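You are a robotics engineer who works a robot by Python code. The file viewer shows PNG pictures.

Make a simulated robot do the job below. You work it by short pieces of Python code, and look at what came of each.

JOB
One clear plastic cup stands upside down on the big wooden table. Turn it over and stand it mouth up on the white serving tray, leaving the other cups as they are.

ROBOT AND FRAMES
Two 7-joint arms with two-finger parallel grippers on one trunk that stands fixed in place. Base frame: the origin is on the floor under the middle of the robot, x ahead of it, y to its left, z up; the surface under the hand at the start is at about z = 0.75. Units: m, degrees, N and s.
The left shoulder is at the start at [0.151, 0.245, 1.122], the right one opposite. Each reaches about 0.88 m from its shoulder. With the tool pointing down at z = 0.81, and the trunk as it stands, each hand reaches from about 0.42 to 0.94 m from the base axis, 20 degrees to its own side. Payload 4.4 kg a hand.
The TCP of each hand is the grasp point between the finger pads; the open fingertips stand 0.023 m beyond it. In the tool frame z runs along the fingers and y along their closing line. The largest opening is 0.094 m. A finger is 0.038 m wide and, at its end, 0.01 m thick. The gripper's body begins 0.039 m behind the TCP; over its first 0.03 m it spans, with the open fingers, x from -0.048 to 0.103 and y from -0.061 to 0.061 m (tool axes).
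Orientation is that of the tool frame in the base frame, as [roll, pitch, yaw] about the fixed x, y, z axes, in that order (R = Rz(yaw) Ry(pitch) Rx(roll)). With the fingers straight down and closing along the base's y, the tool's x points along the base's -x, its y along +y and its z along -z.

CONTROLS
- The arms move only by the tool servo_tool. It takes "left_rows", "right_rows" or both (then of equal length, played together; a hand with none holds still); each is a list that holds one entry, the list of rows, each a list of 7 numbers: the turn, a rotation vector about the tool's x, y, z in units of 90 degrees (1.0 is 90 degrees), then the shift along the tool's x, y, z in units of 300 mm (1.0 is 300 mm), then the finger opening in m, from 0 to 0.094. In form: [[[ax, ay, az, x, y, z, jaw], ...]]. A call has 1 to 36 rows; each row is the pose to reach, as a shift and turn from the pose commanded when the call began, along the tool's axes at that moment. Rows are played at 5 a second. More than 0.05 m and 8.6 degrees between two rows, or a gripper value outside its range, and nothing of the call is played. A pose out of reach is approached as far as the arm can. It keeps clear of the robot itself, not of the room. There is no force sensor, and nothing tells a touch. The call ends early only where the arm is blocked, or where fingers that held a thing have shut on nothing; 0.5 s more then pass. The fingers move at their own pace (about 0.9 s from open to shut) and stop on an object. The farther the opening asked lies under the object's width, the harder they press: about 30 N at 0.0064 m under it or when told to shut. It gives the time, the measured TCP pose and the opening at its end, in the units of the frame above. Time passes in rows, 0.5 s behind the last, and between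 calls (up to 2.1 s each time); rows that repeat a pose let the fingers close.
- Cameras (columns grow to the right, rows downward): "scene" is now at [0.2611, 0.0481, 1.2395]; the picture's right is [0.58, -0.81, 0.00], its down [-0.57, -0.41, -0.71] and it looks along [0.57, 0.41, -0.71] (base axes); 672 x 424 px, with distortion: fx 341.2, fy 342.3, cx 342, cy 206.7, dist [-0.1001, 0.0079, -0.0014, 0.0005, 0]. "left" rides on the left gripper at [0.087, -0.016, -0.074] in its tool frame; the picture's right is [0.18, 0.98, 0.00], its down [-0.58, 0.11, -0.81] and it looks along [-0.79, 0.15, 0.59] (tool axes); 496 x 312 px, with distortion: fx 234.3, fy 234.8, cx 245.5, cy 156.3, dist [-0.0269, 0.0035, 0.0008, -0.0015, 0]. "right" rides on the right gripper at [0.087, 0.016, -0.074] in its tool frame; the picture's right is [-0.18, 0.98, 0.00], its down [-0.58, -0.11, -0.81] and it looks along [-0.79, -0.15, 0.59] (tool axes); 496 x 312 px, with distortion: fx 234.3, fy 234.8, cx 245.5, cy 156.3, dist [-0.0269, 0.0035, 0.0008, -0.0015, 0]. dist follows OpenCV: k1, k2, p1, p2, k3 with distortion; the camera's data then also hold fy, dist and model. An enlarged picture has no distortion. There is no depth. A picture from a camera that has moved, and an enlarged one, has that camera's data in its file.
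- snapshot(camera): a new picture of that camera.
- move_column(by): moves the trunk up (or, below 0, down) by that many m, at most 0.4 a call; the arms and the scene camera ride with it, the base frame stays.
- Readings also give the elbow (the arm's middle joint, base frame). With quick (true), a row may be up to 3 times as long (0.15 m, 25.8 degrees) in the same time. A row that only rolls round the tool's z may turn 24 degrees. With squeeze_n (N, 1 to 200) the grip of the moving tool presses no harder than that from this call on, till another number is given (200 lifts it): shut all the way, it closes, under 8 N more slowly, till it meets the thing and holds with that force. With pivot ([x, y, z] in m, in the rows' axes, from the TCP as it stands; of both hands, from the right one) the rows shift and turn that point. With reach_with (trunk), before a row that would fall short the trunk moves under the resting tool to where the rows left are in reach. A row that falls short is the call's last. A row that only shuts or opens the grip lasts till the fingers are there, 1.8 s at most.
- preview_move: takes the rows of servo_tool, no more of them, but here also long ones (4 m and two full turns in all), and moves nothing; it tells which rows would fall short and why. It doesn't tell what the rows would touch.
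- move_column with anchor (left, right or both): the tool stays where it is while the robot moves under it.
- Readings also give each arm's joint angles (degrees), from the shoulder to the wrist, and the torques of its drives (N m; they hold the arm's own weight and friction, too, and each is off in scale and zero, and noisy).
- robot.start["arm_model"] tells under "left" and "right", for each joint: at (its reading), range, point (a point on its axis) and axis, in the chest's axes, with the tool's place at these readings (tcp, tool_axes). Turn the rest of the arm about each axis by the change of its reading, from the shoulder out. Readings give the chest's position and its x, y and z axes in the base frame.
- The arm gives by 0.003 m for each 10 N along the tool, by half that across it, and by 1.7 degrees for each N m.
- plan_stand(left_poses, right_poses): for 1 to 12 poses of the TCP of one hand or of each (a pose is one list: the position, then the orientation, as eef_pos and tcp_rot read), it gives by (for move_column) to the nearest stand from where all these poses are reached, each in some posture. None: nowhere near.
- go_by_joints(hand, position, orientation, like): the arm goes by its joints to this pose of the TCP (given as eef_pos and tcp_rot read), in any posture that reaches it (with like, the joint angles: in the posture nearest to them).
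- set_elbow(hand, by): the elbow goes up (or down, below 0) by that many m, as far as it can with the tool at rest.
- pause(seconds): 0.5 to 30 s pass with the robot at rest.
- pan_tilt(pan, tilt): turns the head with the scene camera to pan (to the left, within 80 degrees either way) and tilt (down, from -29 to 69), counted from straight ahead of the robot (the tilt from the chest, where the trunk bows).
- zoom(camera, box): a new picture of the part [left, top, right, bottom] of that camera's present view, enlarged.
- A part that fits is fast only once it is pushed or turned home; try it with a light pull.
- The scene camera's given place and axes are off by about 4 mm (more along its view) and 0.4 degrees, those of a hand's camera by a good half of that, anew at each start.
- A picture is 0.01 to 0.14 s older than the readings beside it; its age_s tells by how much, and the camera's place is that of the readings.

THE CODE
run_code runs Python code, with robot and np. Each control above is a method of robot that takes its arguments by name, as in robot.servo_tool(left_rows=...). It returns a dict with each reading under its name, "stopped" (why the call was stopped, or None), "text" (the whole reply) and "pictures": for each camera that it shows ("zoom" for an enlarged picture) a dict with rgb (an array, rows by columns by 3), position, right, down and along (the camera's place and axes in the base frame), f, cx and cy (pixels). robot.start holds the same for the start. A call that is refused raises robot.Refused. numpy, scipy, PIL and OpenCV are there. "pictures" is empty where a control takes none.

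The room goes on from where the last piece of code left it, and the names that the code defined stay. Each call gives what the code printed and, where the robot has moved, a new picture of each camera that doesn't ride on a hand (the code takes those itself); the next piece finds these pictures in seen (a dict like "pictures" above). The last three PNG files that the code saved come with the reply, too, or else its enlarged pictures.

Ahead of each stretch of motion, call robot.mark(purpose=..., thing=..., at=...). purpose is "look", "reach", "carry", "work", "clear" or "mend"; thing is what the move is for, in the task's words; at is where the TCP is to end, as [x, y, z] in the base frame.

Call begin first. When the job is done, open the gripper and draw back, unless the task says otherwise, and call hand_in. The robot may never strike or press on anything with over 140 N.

Request:
begin()

```text
The code runs in /workdir/runs/start0.
clock: 0.0
left_eef_pos: [0.3893, 0.4271, 0.9586]
left_tcp_rot: [-179.9, 0.0, -179.9]
left_gripper_width: 0.0937
left_joint angles: [-16.8, 77.1, 44.0, 141.3, 88.0, -97.6, 38.3]
left_joint torques: [1.05, 12.22, 8.38, 0.59, 0.08, -0.02, 0.03]
left_elbow: [0.1, 0.6122, 1.0788]
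right_eef_pos: [0.635, 0.0085, 0.9609]
right_tcp_rot: [-180.0, 0.0, -180.0]
right_gripper_width: 0.0939
right_joint angles: [92.7, 34.8, -53.2, 99.5, -103.9, 106.2, -101.1]
right_joint torques: [20.29, 4.85, 11.52, 3.45, -0.13, -0.02, -0.04]
right_elbow: [0.5441, -0.3132, 1.0339]
trunk travel left (down, up): [-0.134, 0.254]
chest position: [0.1364, 0.0, 1.1261]
chest axes: [[0.9099, 0.0, -0.4149], [0.0, 1.0, 0.0], [0.4149, 0.0, 0.9099]]
head pan, tilt: [35.8, 44.9]
at 0 s; pictures: scene
```

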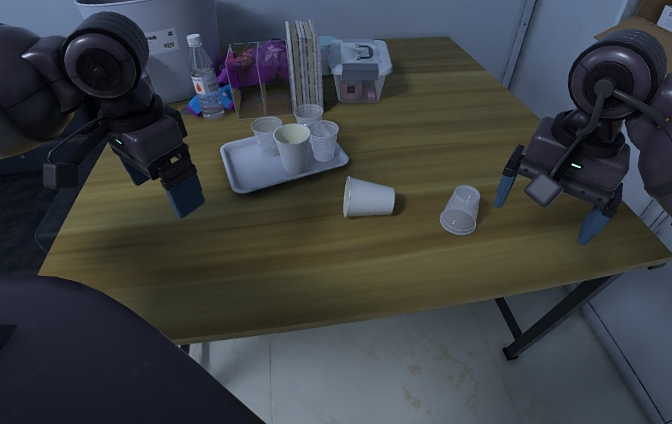

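```python
from PIL import Image
import cv2
print({k:v for k,v in robot.start.items() if k not in ('pictures','text')})
p=robot.start['pictures']['scene']
print({k:v for k,v in p.items() if k!='rgb'})
z1=robot.zoom(camera='scene',box=[410,165,510,255])
z2=robot.zoom(camera='scene',box=[205,90,375,205])
print(z1['text']); print({k:v for k,v in z1['pictures']['zoom'].items() if k!='rgb'})
```

```text
{'stopped': None, 'clock': 0.0, 'left_eef_pos': [0.3893, 0.4271, 0.9586], 'left_tcp_rot': [-179.9, 0.0, -179.9], 'left_gripper_width': 0.0937, 'left_joint angles': [-16.8, 77.1, 44.0, 141.3, 88.0, -97.6, 38.3], 'left_joint torques': [1.05, 12.22, 8.38, 0.59, 0.08, -0.02, 0.03], 'left_elbow': [0.1, 0.6122, 1.0788], 'right_eef_pos': [0.635, 0.0085, 0.9609], 'right_tcp_rot': [-180.0, 0.0, -180.0], 'right_gripper_width': 0.0939, 'right_joint angles': [92.7, 34.8, -53.2, 99.5, -103.9, 106.2, -101.1], 'right_joint torques': [20.29, 4.85, 11.52, 3.45, -0.13, -0.02, -0.04], 'right_elbow': [0.5441, -0.3132, 1.0339], 'trunk travel left (down, up)': [-0.134, 0.254], 'chest position': [0.1364, 0.0, 1.1261], 'chest axes': [[0.9099, 0.0, -0.4149], [0.0, 1.0, 0.0], [0.4149, 0.0, 0.9099]], 'head pan, tilt': [35.8, 44.9], 'arm_model': {'left': {'at': [-16.78, 77.05, 43.98, 141.25, 87.96, -97.59, 38.32], 'range': [[-66.0, 170.0], [-23.0, 147.0], [-147.0, 147.0], [2.0, 144.0], [-164.0, 164.0], [-115.0, 115.0], [-172.0, 172.0]], 'point': [[0.02, 0.1708, 0.0], [0.0137, 0.2445, 0.0009], [-0.0026, 0.3533, -0.022], [-0.0133, 0.6141, -0.061], [0.0774, 0.5709, -0.0048], [0.2308, 0.4265, 0.0993], [0.2536, 0.4265, 0.0492]], 'axis': [[0.0, -0.9553, -0.2955], [0.9574, 0.0853, -0.2758], [0.145, -0.9682, 0.2037], [0.4851, -0.1098, -0.8675], [-0.6528, 0.6146, -0.4429], [-0.5642, -0.7846, -0.2572], [-0.4149, 0.0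, 0.9099]], 'slides': [False, False, False, False, False, False, False], 'tcp': [0.298, 0.4265, -0.0481], 'tool_axes': [[-0.9099, -0.0001, -0.4149], [-0.0001, 1.0, 0.0], [0.4149, 0.0, -0.9099]]}, 'right': {'at': [92.72, 34.79, -53.2, 99.52, -103.94, 106.23, -101.1], 'range': [[-66.0, 170.0], [-23.0, 147.0], [-147.0, 147.0], [2.0, 144.0], [-164.0, 164.0], [-115.0, 115.0], [-172.0, 172.0]], 'point': [[0.02, -0.1708, 0.0], [0.0418, -0.238, 0.0219], [0.1488, -0.269, 0.0368], [0.4051, -0.3124, 0.0828], [0.4418, -0.212, 0.1254], [0.4542, 0.0095, 0.203], [0.477, 0.0094, 0.1529]], 'axis': [[0.0, -0.9553, 0.2955], [0.0475, -0.2952, -0.9543], [0.9521, -0.2755, 0.1326], [-0.219, -0.3117, 0.9246], [0.053, 0.9424, 0.3302], [-0.8928, 0.1928, -0.407], [0.4146, -0.001, -0.91]], 'slides': [False, False, False, False, False, False, False], 'tcp': [0.5214, 0.0093, 0.0556], 'tool_axes': [[-0.91, 0.0003, -0.4146], [0.0007, 1.0, -0.0008], [0.4146, -0.001, -0.91]]}}}
{'position': array([0.2611, 0.0481, 1.2395]), 'right': array([ 0.5843, -0.8115,  0.    ]), 'down': array([-0.5726, -0.4123, -0.7086]), 'along': array([ 0.575 ,  0.4141, -0.7056]), 'f': 341.2, 'cx': 342.0, 'cy': 206.7, 'fy': 342.3, 'dist': array([-0.1001,  0.0079, -0.0014,  0.0005,  0.    ]), 'model': 'radial', 'age_s': 0.031}
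4.58 times; it has an f, cx and cy of its own
{'position': array([0.2611, 0.0481, 1.2395]), 'right': array([ 0.5843, -0.8115,  0.    ]), 'down': array([-0.5726, -0.4123, -0.7086]), 'along': array([ 0.575 ,  0.4141, -0.7056]), 'f': 1563.8, 'cx': -216.3, 'cy': 194.7, 'age_s': 0.031}
at 0 s; pictures: 002_zoom.png, 003_zoom.png
```

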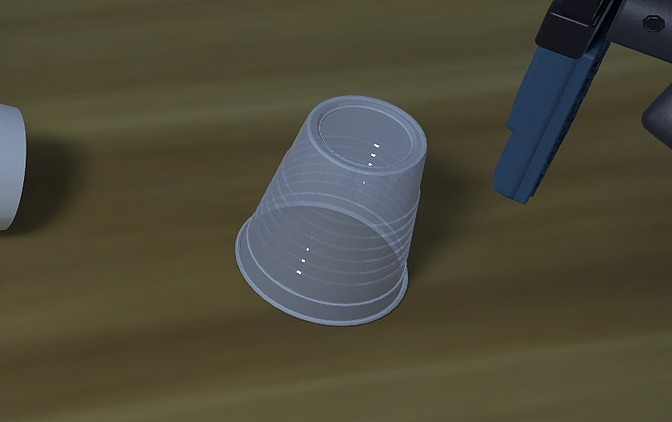

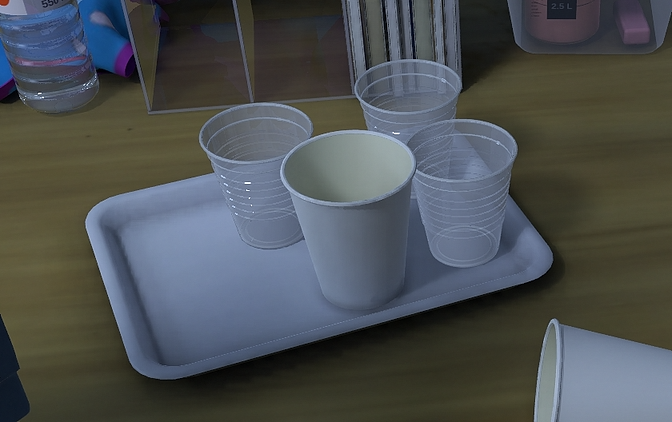

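```python
S0=robot.start['pictures']['scene']; Z1=z1['pictures']['zoom']; Z2=z2['pictures']['zoom']
L0=robot.snapshot(camera='left')['pictures']['left']; R0=robot.snapshot(camera='right')['pictures']['right']
for n,p in (('L0',L0),('R0',R0),('S0',S0)):
    print({k:v for k,v in p.items() if k!='rgb'})
    Image.fromarray(p['rgb']).resize((p['rgb'].shape[1]*2,p['rgb'].shape[0]*2),Image.LANCZOS).save(n+'.png')
```

```text
{'position': array([0.302 , 0.4103, 1.032 ]), 'right': array([-1.848e-01,  9.828e-01,  3.000e-04]), 'down': array([0.5814, 0.109 , 0.8062]), 'along': array([ 0.7924,  0.1492, -0.5915]), 'f': 234.3, 'cx': 245.5, 'cy': 156.3, 'fy': 234.8, 'dist': array([-0.0269,  0.0035,  0.0008, -0.0015,  0.    ]), 'model': 'radial', 'age_s': 0.033}
{'position': array([0.5485, 0.0271, 1.0344]), 'right': array([ 0.186 ,  0.9825, -0.001 ]), 'down': array([ 0.582 , -0.1094,  0.8058]), 'along': array([ 0.7917, -0.1504, -0.5922]), 'f': 234.3, 'cx': 245.5, 'cy': 156.3, 'fy': 234.8, 'dist': array([-0.0269,  0.0035,  0.0008, -0.0015,  0.    ]), 'model': 'radial', 'age_s': 0.03}
{'position': array([0.2611, 0.0481, 1.2395]), 'right': array([ 0.5843, -0.8115,  0.    ]), 'down': array([-0.5726, -0.4123, -0.7086]), 'along': array([ 0.575 ,  0.4141, -0.7056]), 'f': 341.2, 'cx': 342.0, 'cy': 206.7, 'fy': 342.3, 'dist': array([-0.1001,  0.0079, -0.0014,  0.0005,  0.    ]), 'model': 'radial', 'age_s': 0.031}
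at 0 s; pictures: L0.png, R0.png, S0.png
```

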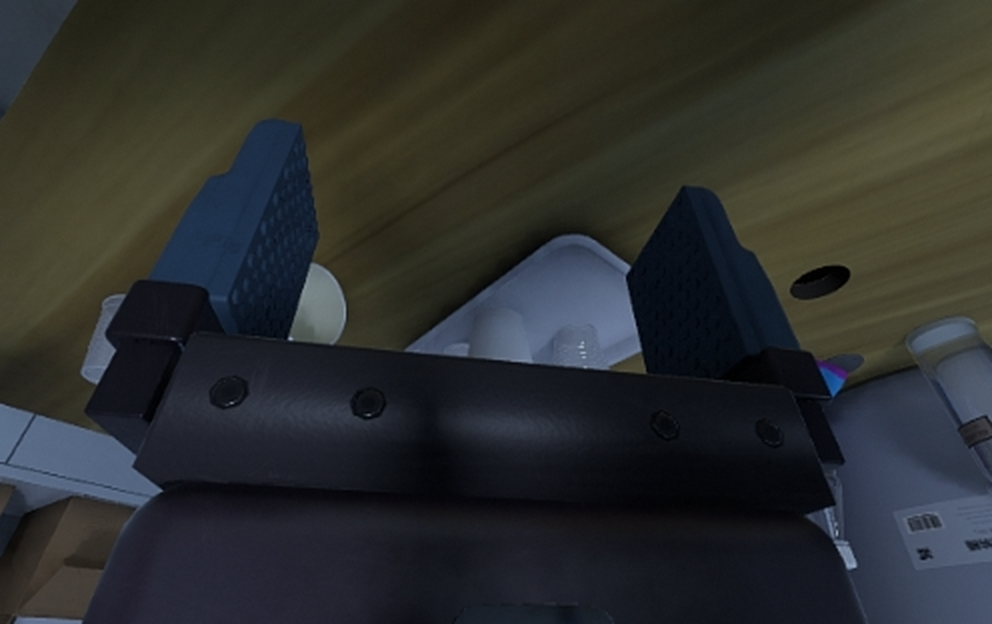

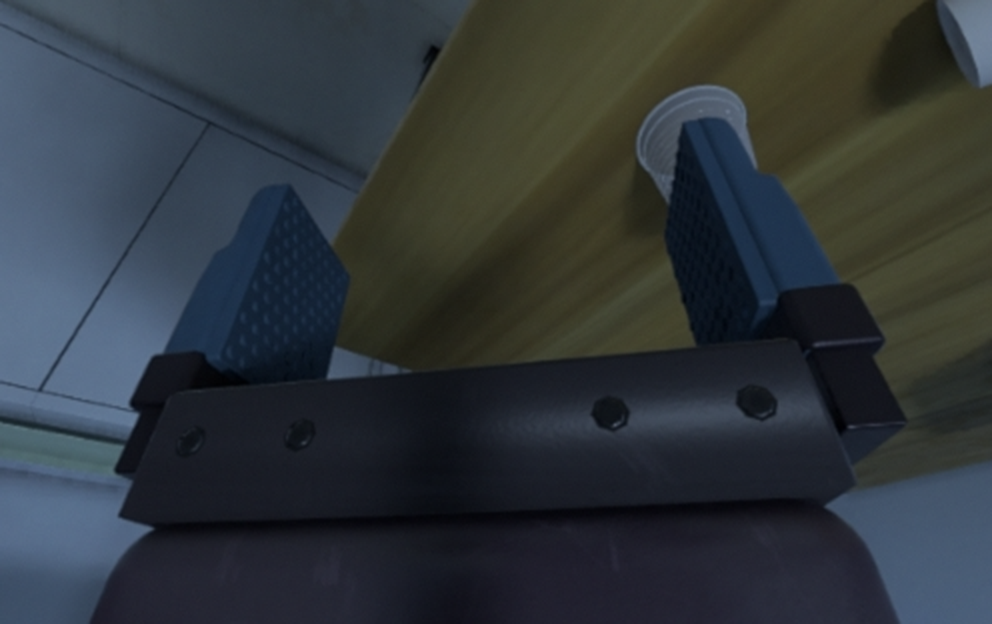

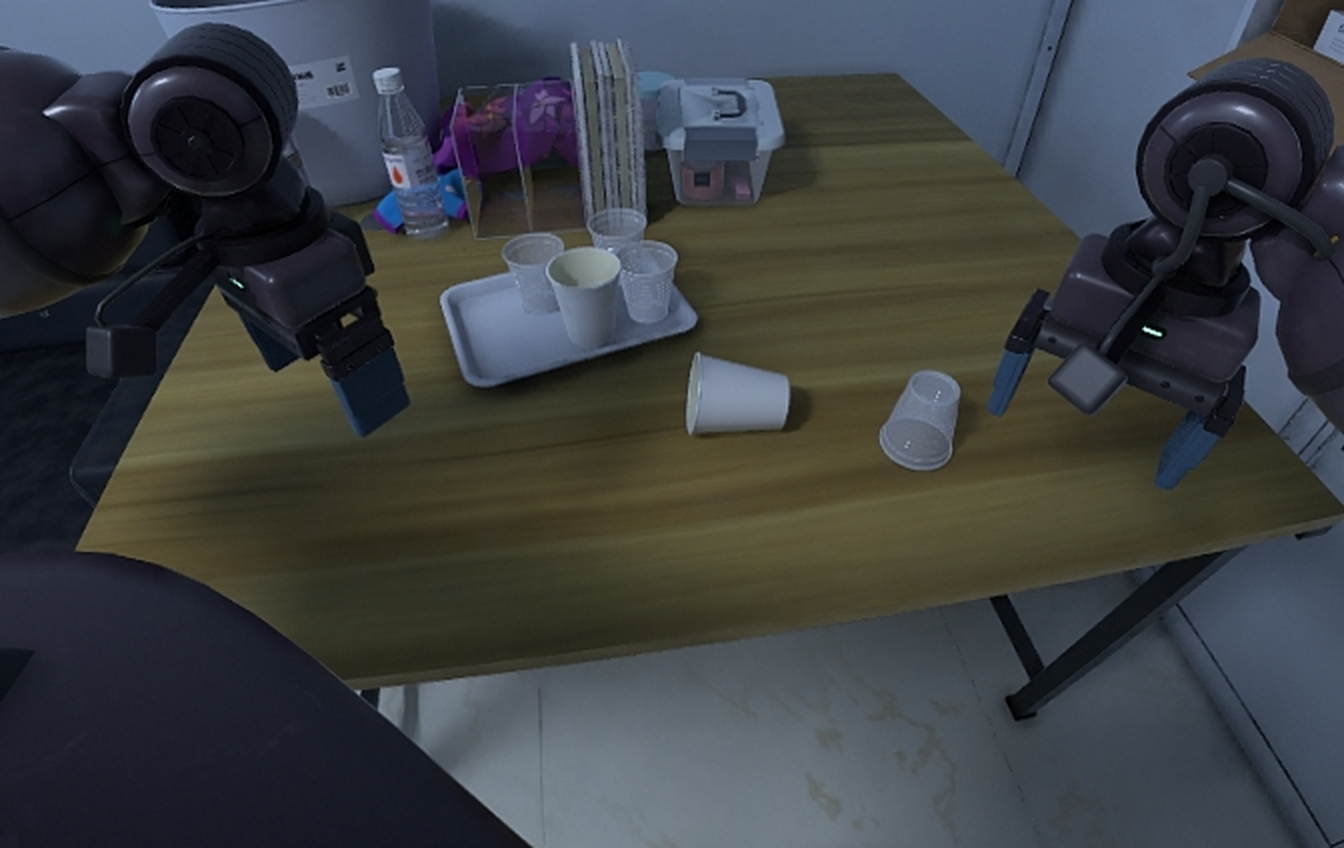

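```python
def ray(p,u,v):
    f=p['f']; fy=p.get('fy',f)
    if 'dist' in p and p.get('dist') is not None:
        K=np.array([[f,0,p['cx']],[0,fy,p['cy']],[0,0,1.]])
        x,y=cv2.undistortPoints(np.array([[[u,v]]],float),K,np.array(p['dist'],float))[0,0]
    else:
        x=(u-p['cx'])/f; y=(v-p['cy'])/fy
    d=np.array(p['along'])+x*np.array(p['right'])+y*np.array(p['down'])
    return np.array(p['position'],float), d/np.linalg.norm(d)
def onz(p,u,v,z):
    o,d=ray(p,u,v); return o+d*(z-o[2])/d[2]
def proj(p,P):
    P=np.atleast_2d(P)-np.array(p['position'])
    Rm=np.array([p['right'],p['down'],p['along']])
    c=P@Rm.T; x=c[:,0]/c[:,2]; y=c[:,1]/c[:,2]
    f=p['f']; fy=p.get('fy',f)
    if 'dist' in p and p.get('dist') is not None:
        k1,k2,p1,p2,k3=p['dist']; r2=x*x+y*y; s=1+k1*r2+k2*r2**2+k3*r2**3
        x,y=x*s+2*p1*x*y+p2*(r2+2*x*x), y*s+p1*(r2+2*y*y)+2*p2*x*y
    return np.stack([f*x+p['cx'],fy*y+p['cy']],1)
def tri(*obs):
    A=np.zeros((3,3));b=np.zeros(3);rs=[ray(*o) for o in obs]
    for o,d in rs:
        M=np.eye(3)-np.outer(d,d);A+=M;b+=M@o
    P=np.linalg.solve(A,b)
    return P,[np.linalg.norm(np.cross(P-o,d)) for o,d in rs]
ZR=robot.zoom(camera='right',box=[295,25,405,115])['pictures']['zoom']
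ZL=robot.zoom(camera='left',box=[195,105,325,195])['pictures']['zoom']
ZL2=robot.zoom(camera='left',box=[15,130,95,205])['pictures']['zoom']
for z in (0.74,0.75,0.76):
    print(z,[onz(Z1,*q,z).round(4) for q in ((235,250),(408,280),(340,325),(305,202))])
```

```text
0.74 [array([0.7556, 0.1611, 0.74  ]), array([0.7826, 0.0935, 0.74  ]), array([0.7413, 0.1076, 0.74  ]), array([0.8016, 0.1479, 0.74  ])]
0.75 [array([0.7457, 0.1589, 0.75  ]), array([0.7722, 0.0926, 0.75  ]), array([0.7317, 0.1064, 0.75  ]), array([0.7908, 0.1459, 0.75  ])]
0.76 [array([0.7358, 0.1566, 0.76  ]), array([0.7617, 0.0917, 0.76  ]), array([0.7221, 0.1052, 0.76  ]), array([0.78  , 0.1439, 0.76  ])]
at 0 s; pictures: 006_zoom.png, 007_zoom.png, 008_zoom.png
```

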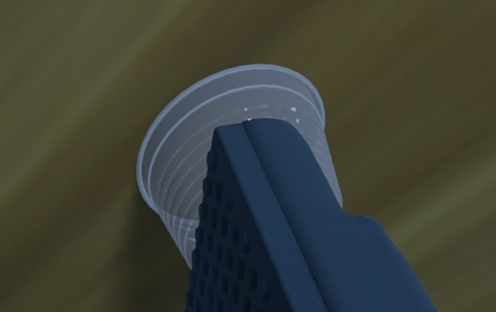

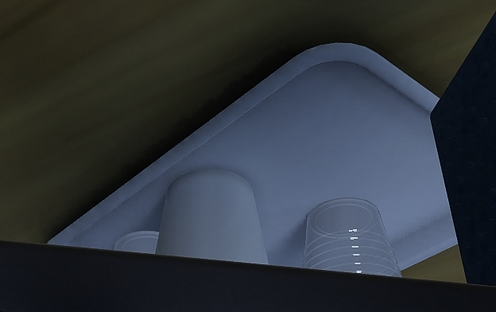

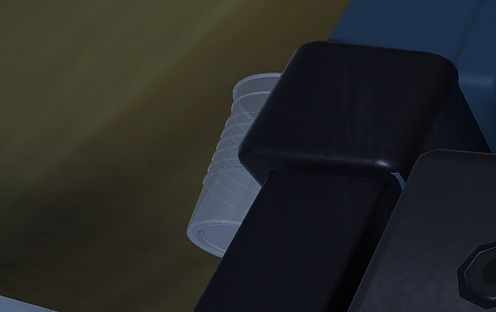

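```python
from scipy.optimize import least_squares
th=np.linspace(0,2*np.pi,720)
def circ(c,r): return np.stack([c[0]+r*np.cos(th),c[1]+r*np.sin(th),np.full_like(th,c[2])],1)
def cres(p,pts,c,r):
    q=proj(p,circ(c,r)); return [np.min(np.linalg.norm(q-np.array(t),axis=1)) for t in pts]
rimS=[(235,250),(240,229),(255,290),(285,313),(340,326),(380,317),(404,295),(409,278)]
baseS=[(306,122),(325,99),(355,95),(390,103),(418,122),(427,145),(415,168),(385,174),(345,164),(315,143)]
rimR=[(136,170),(145,135),(170,100),(210,75),(255,64),(295,71),(318,92),(326,120),(143,196)]
rimL=[(233,92),(245,77),(275,72)]; baseL=[(187,232),(195,245),(215,256),(200,222),(225,221)]
def f(x):
    cx,cy,z0,r0,z1,r1=x
    return np.r_[cres(Z1,rimS,(cx,cy,z0),r0),cres(ZR,rimR,(cx,cy,z0),r0),cres(Z1,baseS,(cx,cy,z1),r1),0.3*np.array(cres(ZL2,rimL,(cx,cy,z0),r0)),0.3*np.array(cres(ZL2,baseL,(cx,cy,z1),r1))]
s=least_squares(f,[0.76,0.125,0.75,0.037,0.825,0.023],x_scale=0.01,diff_step=1e-4)
print(s.x.round(4),np.round(s.fun,1))
def f2(x):
    cx,cy,r0,z1,r1=x; z0=0.752
    return np.r_[cres(Z1,rimS,(cx,cy,z0),r0),cres(Z1,baseS,(cx,cy,z1),r1)]
s2=least_squares(f2,[0.76,0.125,0.037,0.825,0.023],x_scale=0.01,diff_step=1e-4);print(s2.x.round(4),np.round(s2.fun,1))
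def draw(p,curves,name,sc=2):
    im=cv2.resize(np.ascontiguousarray(p['rgb']),None,fx=sc,fy=sc,interpolation=cv2.INTER_CUBIC)
    for c in curves:
        q=(proj(p,c)+0.5)*sc-0.5
        if len(q)==1: cv2.circle(im,tuple(int(a) for a in q[0].round()),3,(255,0,0),-1)
        else: cv2.polylines(im,[q.round().astype(np.int32)],False,(255,60,60),1)
    Image.fromarray(im).save(name)
cx,cy,z0,r0,zb,r1=s.x
for n,p in (('a',Z1),('b',ZR),('c',ZL2)): draw(p,[circ((cx,cy,z0),r0),circ((cx,cy,zb),r1)],n+'.png')
```

```text
[0.7494 0.1241 0.7588 0.035  0.8336 0.0224] [0.1 2.8 4.1 3.6 4.5 5.2 2.  1.4 1.8 3.2 5.2 3.8 2.5 0.7 1.7 1.9 0.5 1.9
 1.7 0.2 0.3 0.5 1.9 0.7 0.6 2.2 0.7 1.6 2.2 4.  2.2 1.7 4.3 5.3 6.6]
[0.7589 0.1261 0.0356 0.8258 0.0228] [0.  0.4 0.6 0.9 0.4 1.  0.6 0.7 0.8 0.5 0.5 0.5 0.1 0.5 2.1 0.4 1.9 1.1]
at 0 s; pictures: a.png, b.png, c.png
```

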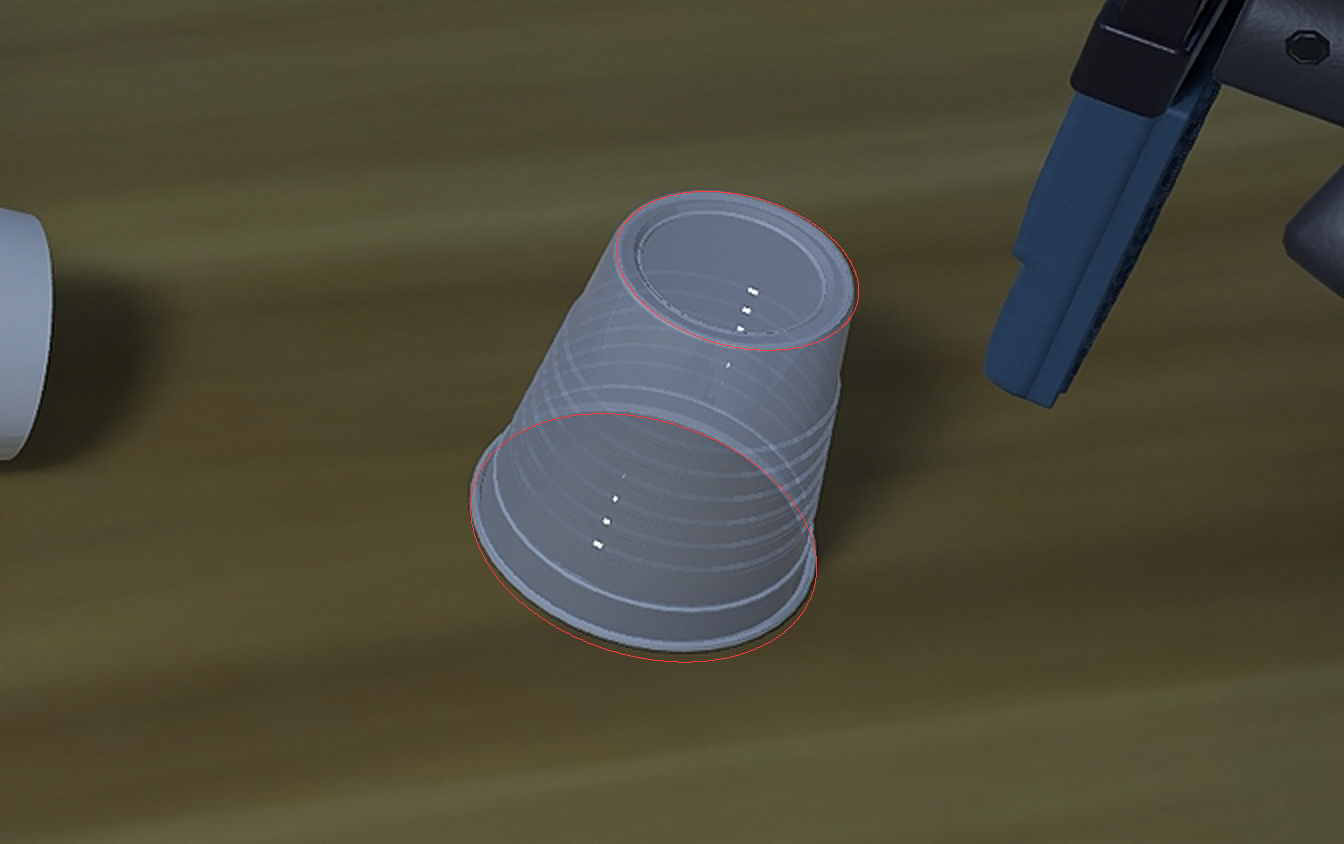

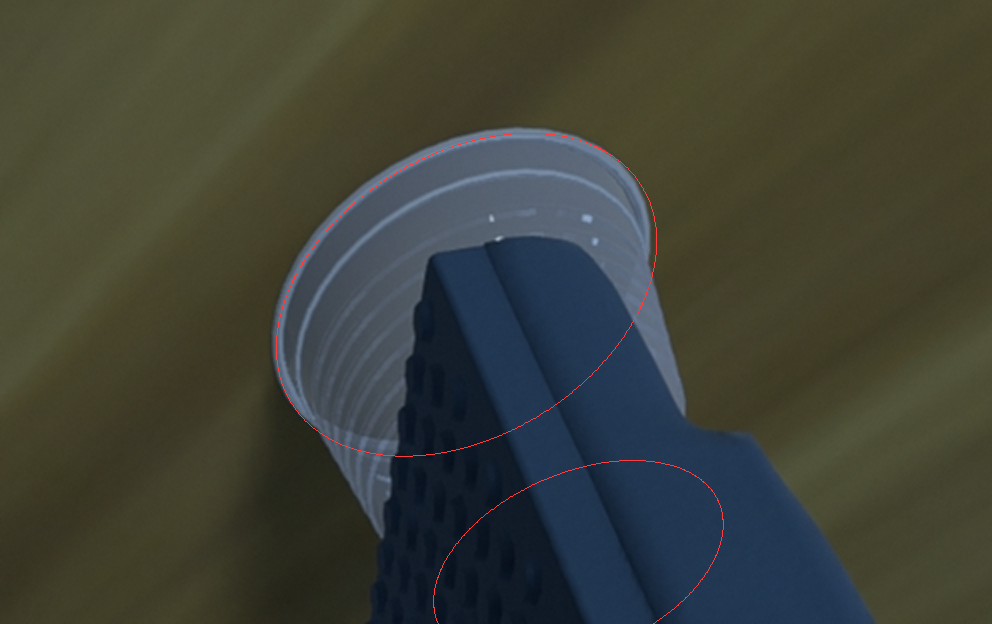

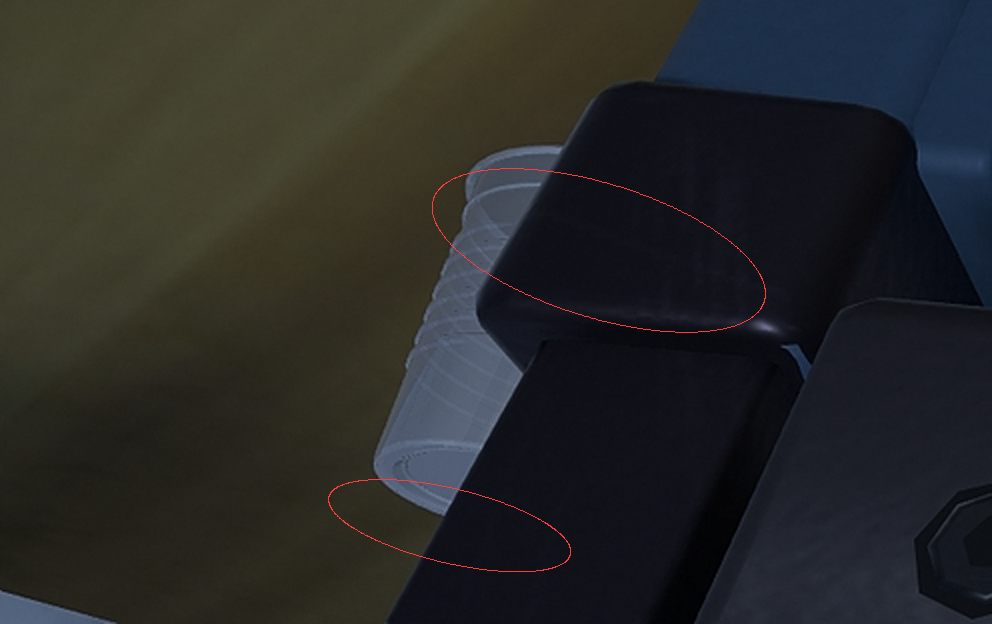

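```python
def sres(p,pts,c,r):
    return np.array([np.linalg.norm(onz(p,*t,c[2])[:2]-np.array(c[:2]))-r for t in pts])*1000
for z0 in (0.74,0.745,0.75,0.755):
    out=[]
    for p,pts in ((Z1,rimS),(ZR,rimR)):
        q=least_squares(lambda x:sres(p,pts,(x[0],x[1],z0),x[2]),[0.76,0.125,0.036]); out.append(q.x.round(4))
    print(z0,out)
def f(x):
    cx,cy,z0,r0,z1,r1=x
    return np.r_[sres(Z1,rimS,(cx,cy,z0),r0),sres(ZR,rimR,(cx,cy,z0),r0),sres(Z1,baseS,(cx,cy,z1),r1),0.5*sres(ZL2,rimL,(cx,cy,z0),r0),0.5*sres(ZL2,baseL,(cx,cy,z1),r1)]
s=least_squares(f,[0.765,0.128,0.745,0.037,0.82,0.023]);print(s.x.round(4),s.fun.round(1))
cx,cy,z0,r0,zb,r1=s.x
for n,p in (('a',Z1),('b',ZR),('c',ZL2)): draw(p,[circ((cx,cy,z0),r0),circ((cx,cy,zb),r1)],n+'.png')
```

```text
0.74 [array([0.7711, 0.1281, 0.0365]), array([0.7613, 0.1294, 0.037 ])]
0.745 [array([0.766 , 0.1273, 0.0362]), array([0.7577, 0.1277, 0.0364])]
0.75 [array([0.7609, 0.1265, 0.0358]), array([0.754 , 0.126 , 0.0358])]
0.755 [array([0.7558, 0.1257, 0.0354]), array([0.7504, 0.1242, 0.0351])]
[0.7589 0.1265 0.7492 0.0366 0.8243 0.0232] [-1.9 -0.6 -3.7 -3.2 -3.  -2.4 -0.7  0.6 -0.5  1.2  3.2  3.3  3.1  2.4
  1.3  0.5 -2.3 -0.7  0.7  1.   1.3  1.3  0.3  0.1 -1.5 -3.3 -2.3  0.9
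  1.9  2.4  1.4 -0.7 -2.7  3.7  4.8]
at 0 s; pictures: a.png, b.png, c.png
```

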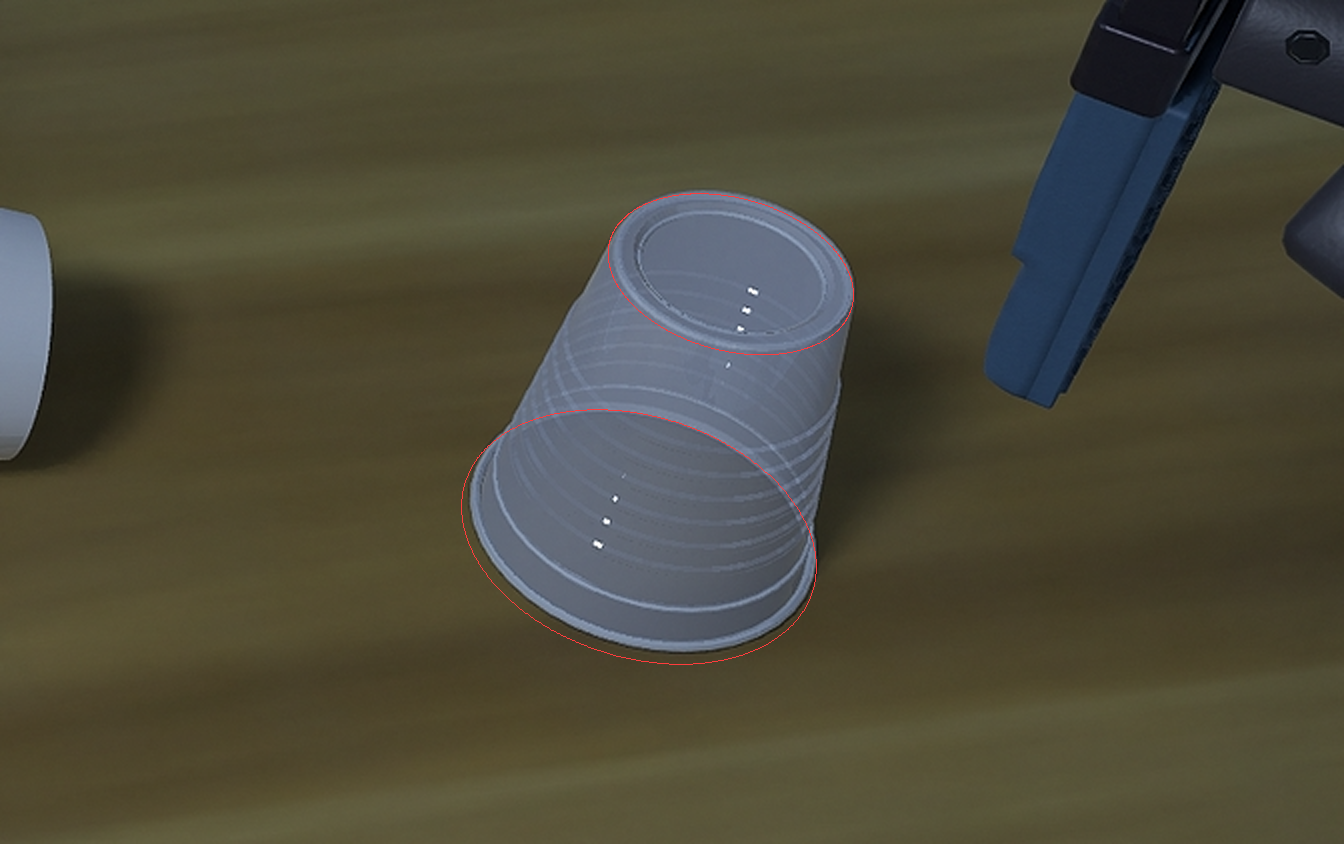

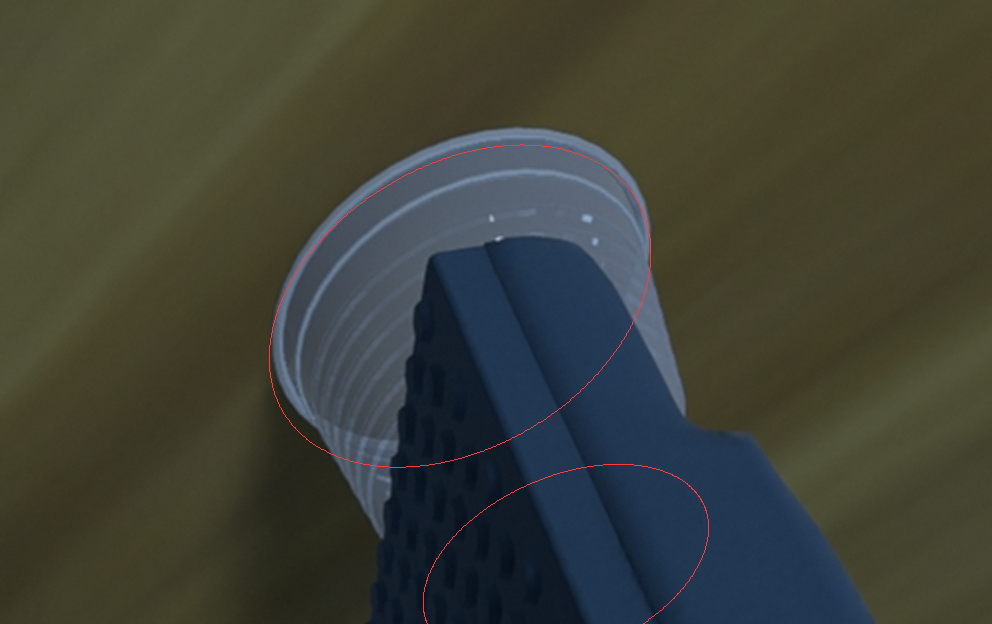

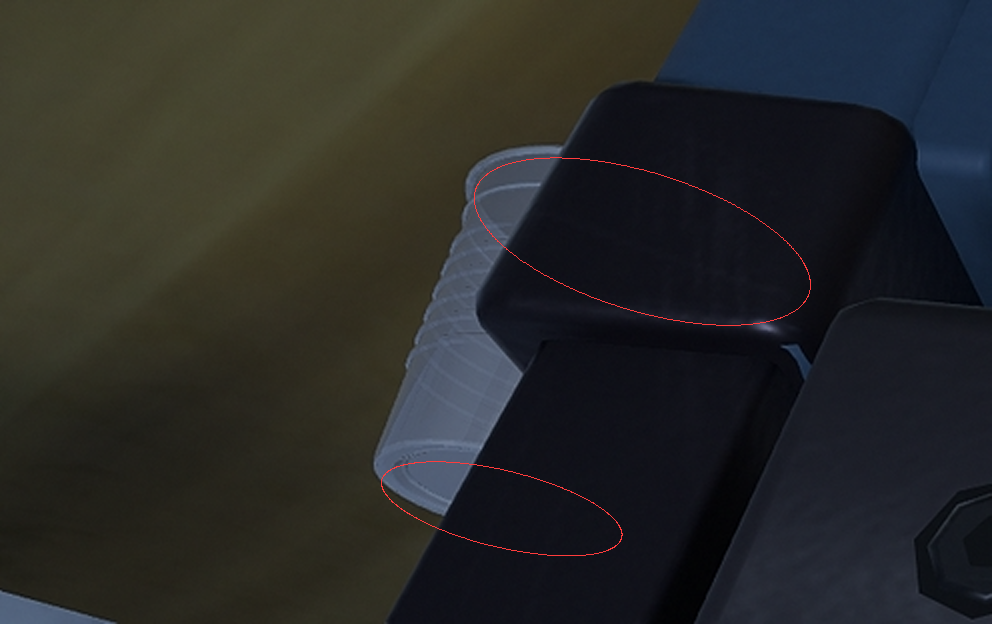

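```python
print('tray rim', [onz(Z2,*q,0.765).round(3) for q in ((86,218),(100,200),(135,370),(165,380),(545,278),(553,258),(510,195),(215,175))])
print('tray rim L', [onz(ZL,*q,0.765).round(3) for q in ((48,242),(300,55),(335,43),(370,50),(437,97),(457,245),(403,270))])
# other cups
def fitcup(p,rim,base,zb,h0):
    def f(x): return np.r_[sres(p,rim,(x[0],x[1],x[2]),x[3]),sres(p,base,(x[0],x[1],zb),x[4])]
    c=np.mean([onz(p,*t,zb+h0) for t in rim],0)
    q=least_squares(f,[c[0],c[1],zb+h0,0.036,0.023]); return q.x.round(4),np.abs(q.fun).max().round(1)
print('clear A',fitcup(Z2,[(199,137),(220,112),(260,102),(300,109),(313,125),(250,162),(215,157)],[(242,238),(255,246),(275,248),(295,243)],0.753,0.075))
print('paper',fitcup(Z2,[(280,172),(300,143),(350,129),(395,138),(416,163),(395,193),(345,207),(300,197)],[(324,295),(340,307),(365,310),(390,302),(403,287)],0.753,0.09))
print('clear B',fitcup(Z2,[(420,130),(460,119),(500,127),(518,150),(500,173),(460,182),(425,175)],[(430,250),(445,263),(465,267),(490,260),(499,246)],0.753,0.075))
print('clear C',np.mean([onz(Z2,*t,0.828) for t in ((355,88),(462,84),(408,59),(408,114))],0))
print('L paper base',[onz(ZL,*q,0.753).round(3) for q in ((168,187),(185,172),(210,168),(235,172),(252,187))])
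print('L A base',[onz(ZL,*q,0.753).round(3) for q in ((307,215),(320,203),(343,197),(365,201),(379,213))])
print('S paper base',[onz(Z2,*q,0.753).round(3) for q in [(324,295),(340,307),(365,310),(390,302),(403,287)]])
for pts in (((168,187),(185,172),(210,168),(235,172),(252,187)),((307,215),(320,203),(343,197),(365,201),(379,213))):
    print(least_squares(lambda x:sres(ZL,pts,(x[0],x[1],0.753),x[2]),[0.72,0.52,0.026]).x)
print('lying cup',[onz(S0,*q).round(3) for q in ((347,178,0.82),(346,217,0.76),(394,189,0.80),(393,213,0.76))])
print('table edge',[onz(S0,*q,0.75).round(3) for q in ((175,341),(400,305),(670,257),(448,37),(38,275),(105,145))])
print('bottle',onz(S0,213,115,0.75),'holder',onz(S0,237,119,0.75),onz(S0,322,112,0.75),'bin',onz(S0,180,102,0.75))
# top view
xs=np.arange(1.15,0.2,-0.001); ys=np.arange(1.05,-0.3,-0.001)
X,Y=np.meshgrid(xs,ys,indexing='ij'); P=np.stack([X.ravel(),Y.ravel(),np.full(X.size,0.753)],1)
q=proj(S0,P).astype(np.float32).reshape(X.shape+(2,))
top=cv2.remap(S0['rgb'],q[...,0],q[...,1],cv2.INTER_LINEAR)
top=np.clip(top*1.5,0,255).astype(np.uint8)
for x in np.arange(0.3,1.15,0.1):
    r=int((1.15-x)*1000); cv2.line(top,(0,r),(top.shape[1],r),(255,255,255),1); cv2.putText(top,'%.1f'%x,(2,r-2),0,0.5,(255,255,0))
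for y in np.arange(-0.2,1.05,0.1):
    c=int((1.05-y)*1000); cv2.line(top,(c,0),(c,top.shape[0]),(255,255,255),1); cv2.putText(top,'%.1f'%y,(c+2,14),0,0.5,(255,255,0))
Image.fromarray(top).save('top.png')
```

```text
tray rim [array([0.636, 0.681, 0.765]), array([0.656, 0.69 , 0.765]), array([0.553, 0.539, 0.765]), array([0.558, 0.519, 0.765]), array([0.762, 0.396, 0.765]), array([0.782, 0.404, 0.765]), array([0.823, 0.468, 0.765]), array([0.723, 0.649, 0.765])]
tray rim L [array([0.744, 0.399, 0.765]), array([0.557, 0.507, 0.765]), array([0.546, 0.52 , 0.765]), array([0.548, 0.537, 0.765]), array([0.572, 0.581, 0.765]), array([0.7  , 0.652, 0.765]), array([0.736, 0.631, 0.765])]
clear A (array([0.7121, 0.5848, 0.8276, 0.0358, 0.0226]), np.float64(0.7))
paper (array([0.7013, 0.496 , 0.8409, 0.0405, 0.026 ]), np.float64(1.2))
clear B (array([0.7722, 0.4681, 0.8264, 0.0356, 0.023 ]), np.float64(0.6))
clear C [0.81114011 0.54273169 0.828     ]
L paper base [array([0.688, 0.466, 0.753]), array([0.672, 0.473, 0.753]), array([0.665, 0.486, 0.753]), array([0.666, 0.501, 0.753]), array([0.679, 0.514, 0.753])]
L A base [array([0.702, 0.555, 0.753]), array([0.688, 0.559, 0.753]), array([0.679, 0.571, 0.753]), array([0.681, 0.585, 0.753]), array([0.691, 0.598, 0.753])]
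S paper base [array([0.679, 0.509, 0.753]), array([0.676, 0.492, 0.753]), array([0.683, 0.478, 0.753]), array([0.698, 0.47 , 0.753]), array([0.714, 0.473, 0.753])]
[0.69028564 0.49119247 0.02584828]
[0.70103524 0.57763138 0.02262947]
lying cup [array([0.671, 0.332, 0.82 ]), array([0.634, 0.307, 0.76 ]), array([0.717, 0.253, 0.8  ]), array([0.696, 0.238, 0.76 ])]
table edge [array([0.281, 0.372, 0.75 ]), array([0.534, 0.131, 0.75 ]), array([ 0.92 , -0.265,  0.75 ]), array([1.771, 0.569, 0.75 ]), array([0.188, 0.685, 0.75 ]), array([0.479, 0.982, 0.75 ])]
bottle [0.74480963 0.8520511  0.75      ] holder [0.76928287 0.77603251 0.75      ] [0.93534921 0.60379736 0.75      ] bin [0.73740218 1.00584981 0.75      ]
at 0 s; pictures: top.png
```

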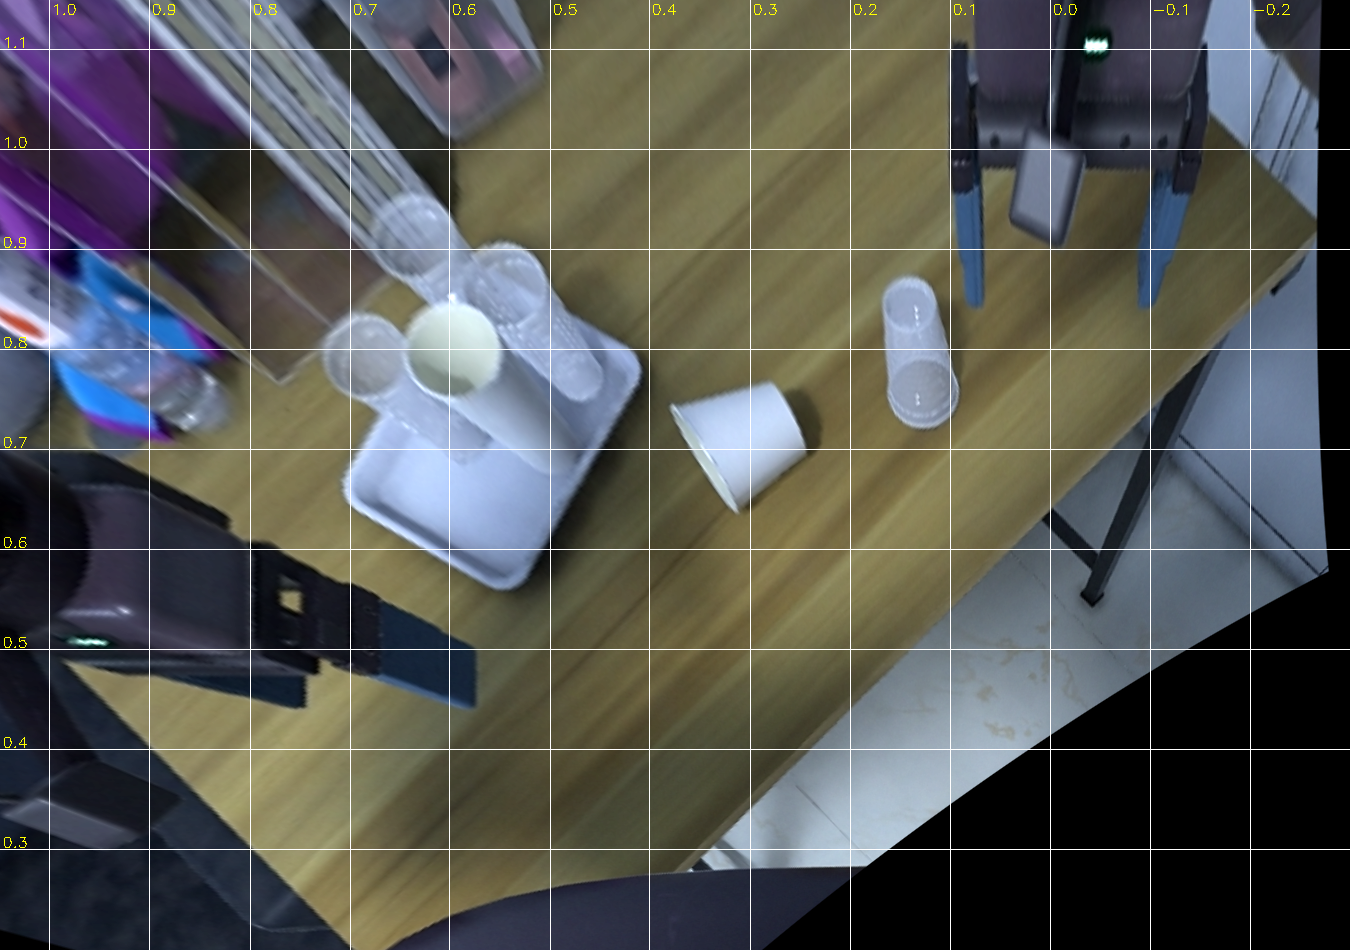

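```python
from scipy.spatial.transform import Rotation as Rot, Slerp
from scipy.interpolate import CubicSpline
def RM(e): return Rot.from_euler('xyz',e,degrees=True).as_matrix()
def EU(R): return Rot.from_matrix(R).as_euler('xyz',degrees=True)
def ZX(z,x):
    z=np.array(z,float);z/=np.linalg.norm(z);x=np.array(x,float);x-=z*(x@z);x/=np.linalg.norm(x);return np.stack([x,np.cross(z,x),z],1)
AM=robot.start['arm_model']; st=robot.start
def fk(h,q,rd=st):
    m=AM[h];R=np.eye(3);t=np.zeros(3);pts=[];axs=[]
    for i in range(7):
        a=np.array(m['axis'][i]);a/=np.linalg.norm(a);p=np.array(m['point'][i])
        pts.append(R@p+t);axs.append(R@a)
        Ri=Rot.from_rotvec(a*np.radians(q[i]-m['at'][i])).as_matrix()
        t=R@(p-Ri@p)+t;R=R@Ri
    C=np.array(rd['chest axes']).T;c=np.array(rd['chest position'])
    return C@(R@np.array(m['tcp'])+t)+c, C@R@np.array(m['tool_axes']).T, np.array(pts)@C.T+c, np.array(axs)@C.T
for h in ('left','right'):
    P,R,pts,_=fk(h,st[h+'_joint angles']);print(P.round(4),EU(R).round(1),pts[3].round(3),pts[5].round(3))
def ik(h,q,P,R):
    q=np.array(q,float);rg=np.array(AM[h]['range'])
    for _ in range(40):
        p,r,pts,axs=fk(h,q);e=np.r_[P-p,0.2*Rot.from_matrix(R@r.T).as_rotvec()]
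        if np.linalg.norm(e)<1e-4:break
        J=np.r_[np.cross(axs,p-pts).T,0.2*axs.T]
        q=np.clip(q+np.degrees(J.T@np.linalg.solve(J@J.T+1e-5*np.eye(6),e)),rg[:,0]+2,rg[:,1]-2)
    return q,np.linalg.norm(e)
def ease(t): return 0.5-0.5*np.cos(np.pi*np.clip(t,0,1))
def bez(ctrl,s):
    c=np.array(ctrl,float)
    while len(c)>1:c=c[:-1]*(1-s)+c[1:]*s
    return c[0]
def path(ctrl,R0,R1,n,j0,j1=None,rw=(0,1),pw=(0,1),jw=(0,1)):
    j1=j0 if j1 is None else j1
    rv=Rot.from_matrix(R0.T@R1).as_rotvec();out=[]
    w=lambda t,a:(t-a[0])/(a[1]-a[0])
    for i in range(1,n+1):
        t=i/n
        out.append((bez(ctrl,ease(w(t,pw))),R0@Rot.from_rotvec(rv*ease(w(t,rw))).as_matrix(),j0+(j1-j0)*float(np.clip(w(t,jw),0,1))))
    return out
cmd={h:(np.array(st[h+'_eef_pos']),RM(st[h+'_tcp_rot'])) for h in ('left','right')}
def rows(h,ps):
    P0,R0=cmd[h]
    return [[[float(a) for a in np.r_[Rot.from_matrix(R0.T@R).as_rotvec()/(np.pi/2),R0.T@(P-P0)/0.3,j]] for P,R,j in ps]]
def steps(h,ps):
    a=[cmd[h]]+[p[:2] for p in ps]
    return max(np.linalg.norm(b[0]-c[0]) for b,c in zip(a,a[1:])).round(4),max(np.degrees(Rot.from_matrix(b[1].T@c[1]).magnitude()) for b,c in zip(a,a[1:])).round(2)
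def play(left=None,right=None,**kw):
    global last
    a={}
    if left:a['left_rows']=rows('left',left)
    if right:a['right_rows']=rows('right',right)
    last=robot.servo_tool(**a,**kw)
    if left:cmd['left']=left[-1][:2]
    if right:cmd['right']=right[-1][:2]
    print(last['text']);return last
def sim(h,q,ps,every=4):
    for i,(P,R,j) in enumerate(ps):
        q,e=ik(h,q,P,R)
        if i%every==every-1 or i==len(ps)-1: print(i,q.round(0),round(e,4),fk(h,q)[2][3].round(2))
    return q
Rg=ZX([0,0,-1],[0,1,0]); C=np.array([0.757,0.126,0.812])
pa=path([cmd['right'][0],[0.757,0.126,0.96],C],cmd['right'][1],Rg,16,0.094)
qg=sim('right',st['right_joint angles'],pa,8)
for a,H in (([0,1,0],[0.62,0.22,0.97]),([0,1,-0.25],[0.62,0.22,0.99]),([-0.35,1,0],[0.64,0.2,0.97])):
    a=np.array(a,float);a/=np.linalg.norm(a);H=np.array(H)
    print('axis',a)
    Rh=ZX(a,[0,0,1]);pb=path([C,C+[0,0,0.15],H],Rg,Rh,20,0.05,rw=(0.1,1))
    sim('right',qg,pb)
    Lh=ZX(-a,[-1,0,0]);pl=path([cmd['left'][0],H+a*0.2,H+a*0.058],cmd['left'][1],Lh,20,0.094)
    ql=sim('left',st['left_joint angles'],pl,10)
    Lp=ZX([0,0,-1],[-1,0.15,0]);pm=path([H+a*0.058,[0.61,0.548,1.0],[0.61,0.548,0.823]],Lh,Lp,20,0.07)
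    sim('left',ql,pm,10)
    print(robot.preview_move(right_rows=rows('right',(pa+pb)))['text'])
```

```text
[0.3874 0.4262 0.9588] [180.   -0.  179.9] [0.099 0.614 1.076] [0.388 0.426 1.121]
[0.6339 0.0092 0.9602] [-1.8e+02 -1.0e-01  1.8e+02] [ 0.539 -0.313  1.033] [0.634 0.009 1.122]
7 [  98.   18.  -54.   66. -113.  100.  -72.] 0.0 [ 0.55 -0.2   1.04]
15 [  96.    6.  -54.   41. -122.   88.  -39.] 0.0 [ 0.52 -0.13  1.  ]
axis [0. 1. 0.]
3 [  96.    8.  -52.   47. -120.   90.  -37.] 0.0 [ 0.53 -0.14  1.01]
7 [  90.   14.  -43.   64. -115.   85.  -33.] 0.0 [ 0.53 -0.19  0.98]
11 [  79.   14.  -32.   80. -109.   70.  -33.] 0.0 [ 0.5  -0.22  0.92]
15 [  67.    6.  -27.   88. -104.   55.  -42.] 0.0 [ 0.44 -0.19  0.85]
19 [ 62.   1. -26.  90. -99.  49. -50.] 0.0 [ 0.4  -0.17  0.83]
9 [ 23.  82.   5. 108. 123. -78.  21.] 0.0 [0.23 0.61 1.05]
19 [ 36.  54.  -1. 100. 140. -72.  16.] 0.0 [0.29 0.52 0.9 ]
9 [ 34.  78.  -2.  85. 121. -92.   3.] 0.0 [0.27 0.6  1.04]
19 [ 35.  81. -19.  90.  80. -81.   5.] 0.0 [0.27 0.6  1.05]
every row is in reach
axis [ 0.          0.9701425  -0.24253563]
3 [  96.    8.  -52.   46. -120.   90.  -37.] 0.0 [ 0.53 -0.14  1.01]
7 [  92.   14.  -44.   63. -115.   87.  -33.] 0.0 [ 0.53 -0.18  0.99]
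11 [  83.   14.  -34.   79. -111.   76.  -29.] 0.0 [ 0.51 -0.21  0.94]
15 [  73.    9.  -30.   90. -110.   62.  -30.] 0.0 [ 0.47 -0.2   0.89]
19 [  69.    6.  -30.   93. -110.   56.  -32.] 0.0 [ 0.45 -0.19  0.86]
9 [ 22.  76.   7. 106. 125. -79.  19.] 0.0 [0.23 0.6  1.02]
19 [ 35.  46.   3.  98. 145. -73.  14.] 0.0 [0.29 0.49 0.86]
9 [ 34.  74.   2.  82. 124. -95.   3.] 0.0 [0.27 0.59 1.01]
19 [ 34.  80. -17.  90.  79. -82.   5.] 0.0 [0.27 0.6  1.04]
every row is in reach
axis [-0.33035042  0.94385836  0.        ]
3 [  96.    8.  -52.   46. -120.   90.  -38.] 0.0 [ 0.53 -0.14  1.01]
7 [  92.   13.  -42.   60. -111.   87.  -40.] 0.0 [ 0.53 -0.18  0.99]
11 [ 82.  12. -29.  70. -98.  79. -47.] 0.0 [ 0.51 -0.2   0.94]
15 [ 73.   5. -21.  75. -87.  72. -59.] 0.0 [ 0.46 -0.18  0.88]
19 [ 69.   0. -19.  75. -82.  71. -65.] 0.0 [ 0.44 -0.16  0.86]
9 [ 13.  76.  17. 118. 113. -71.  33.] 0.0 [0.2  0.61 1.02]
19 [ 29.  48.   5. 112. 122. -53.  28.] 0.0 [0.25 0.51 0.86]
9 [ 27.  75.   8.  91. 116. -85.  11.] 0.0 [0.25 0.6  1.01]
19 [ 34.  79. -15.  90.  78. -83.   5.] 0.0 [0.27 0.6  1.03]
every row is in reach
at 0 s; pictures: scene
```

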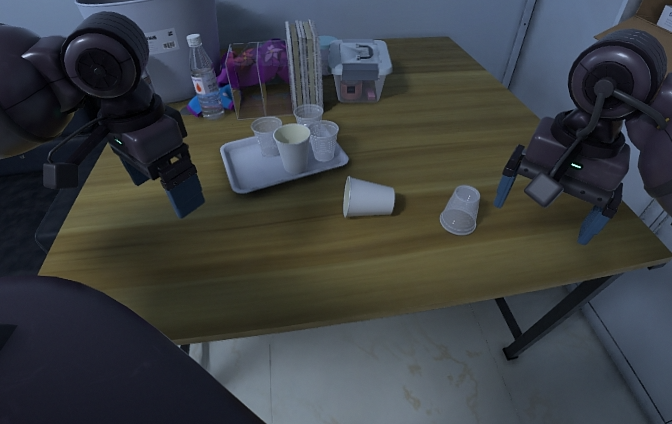

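```python
hov=np.array([0.757,0.126,0.875])
pa=path([cmd['right'][0],[0.745,0.115,0.955],hov],cmd['right'][1],Rg,17,0.094)
print(steps('right',pa))
robot.mark(purpose='reach',thing='upside-down clear plastic cup',at=[0.757,0.126,0.812])
play(right=pa)
R1=robot.snapshot(camera='right')['pictures']['right']
draw(R1,[circ((0.757,0.126,0.75),0.036),circ((0.757,0.126,0.825),0.023)],'a.png')
q=proj(R1,np.r_[circ((0.757,0.126,0.75),0.036),circ((0.757,0.126,0.825),0.023)]);print(q.min(0),q.max(0))
b=np.r_[np.maximum(q.min(0)-20,0),q.max(0)+20].astype(int).tolist()
ZR1=robot.zoom(camera='right',box=b)['pictures']['zoom']
draw(ZR1,[],'b.png')
```

```text
(np.float64(0.0195), np.float64(8.3))
clock: 3.7
left_eef_pos: [0.3893, 0.427, 0.9586]
left_tcp_rot: [-179.9, 0.0, -179.9]
left_gripper_width: 0.0937
left_joint angles: [-16.8, 77.0, 44.1, 141.3, 88.0, -97.6, 38.3]
left_joint torques: [0.89, 11.9, 8.61, 0.56, 0.08, -0.07, 0.01]
left_elbow: [0.1043, 0.6164, 1.0739]
right_eef_pos: [0.758, 0.125, 0.8752]
right_tcp_rot: [-179.9, 0.5, 90.1]
right_gripper_width: 0.0939
right_joint angles: [102.3, 10.9, -61.8, 48.0, -109.9, 90.6, -34.0]
right_joint torques: [24.67, 4.0, 7.98, 4.33, -0.16, -0.13, -0.1]
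right_elbow: [0.541, -0.1437, 1.0455]
right joints allow a turn about the tool's z of: [210.0, -140.0]
trunk travel left (down, up): [-0.134, 0.254]
chest position: [0.1366, -0.0001, 1.1259]
chest axes: [[0.9095, 0.0001, -0.4156], [0.0, 1.0, 0.0001], [0.4156, -0.0001, 0.9095]]
head pan, tilt: [35.8, 44.9]
[200.68648787 -30.55807665] [290.09381232 107.48576448]
at 4 s; pictures: scene, a.png, b.png
```

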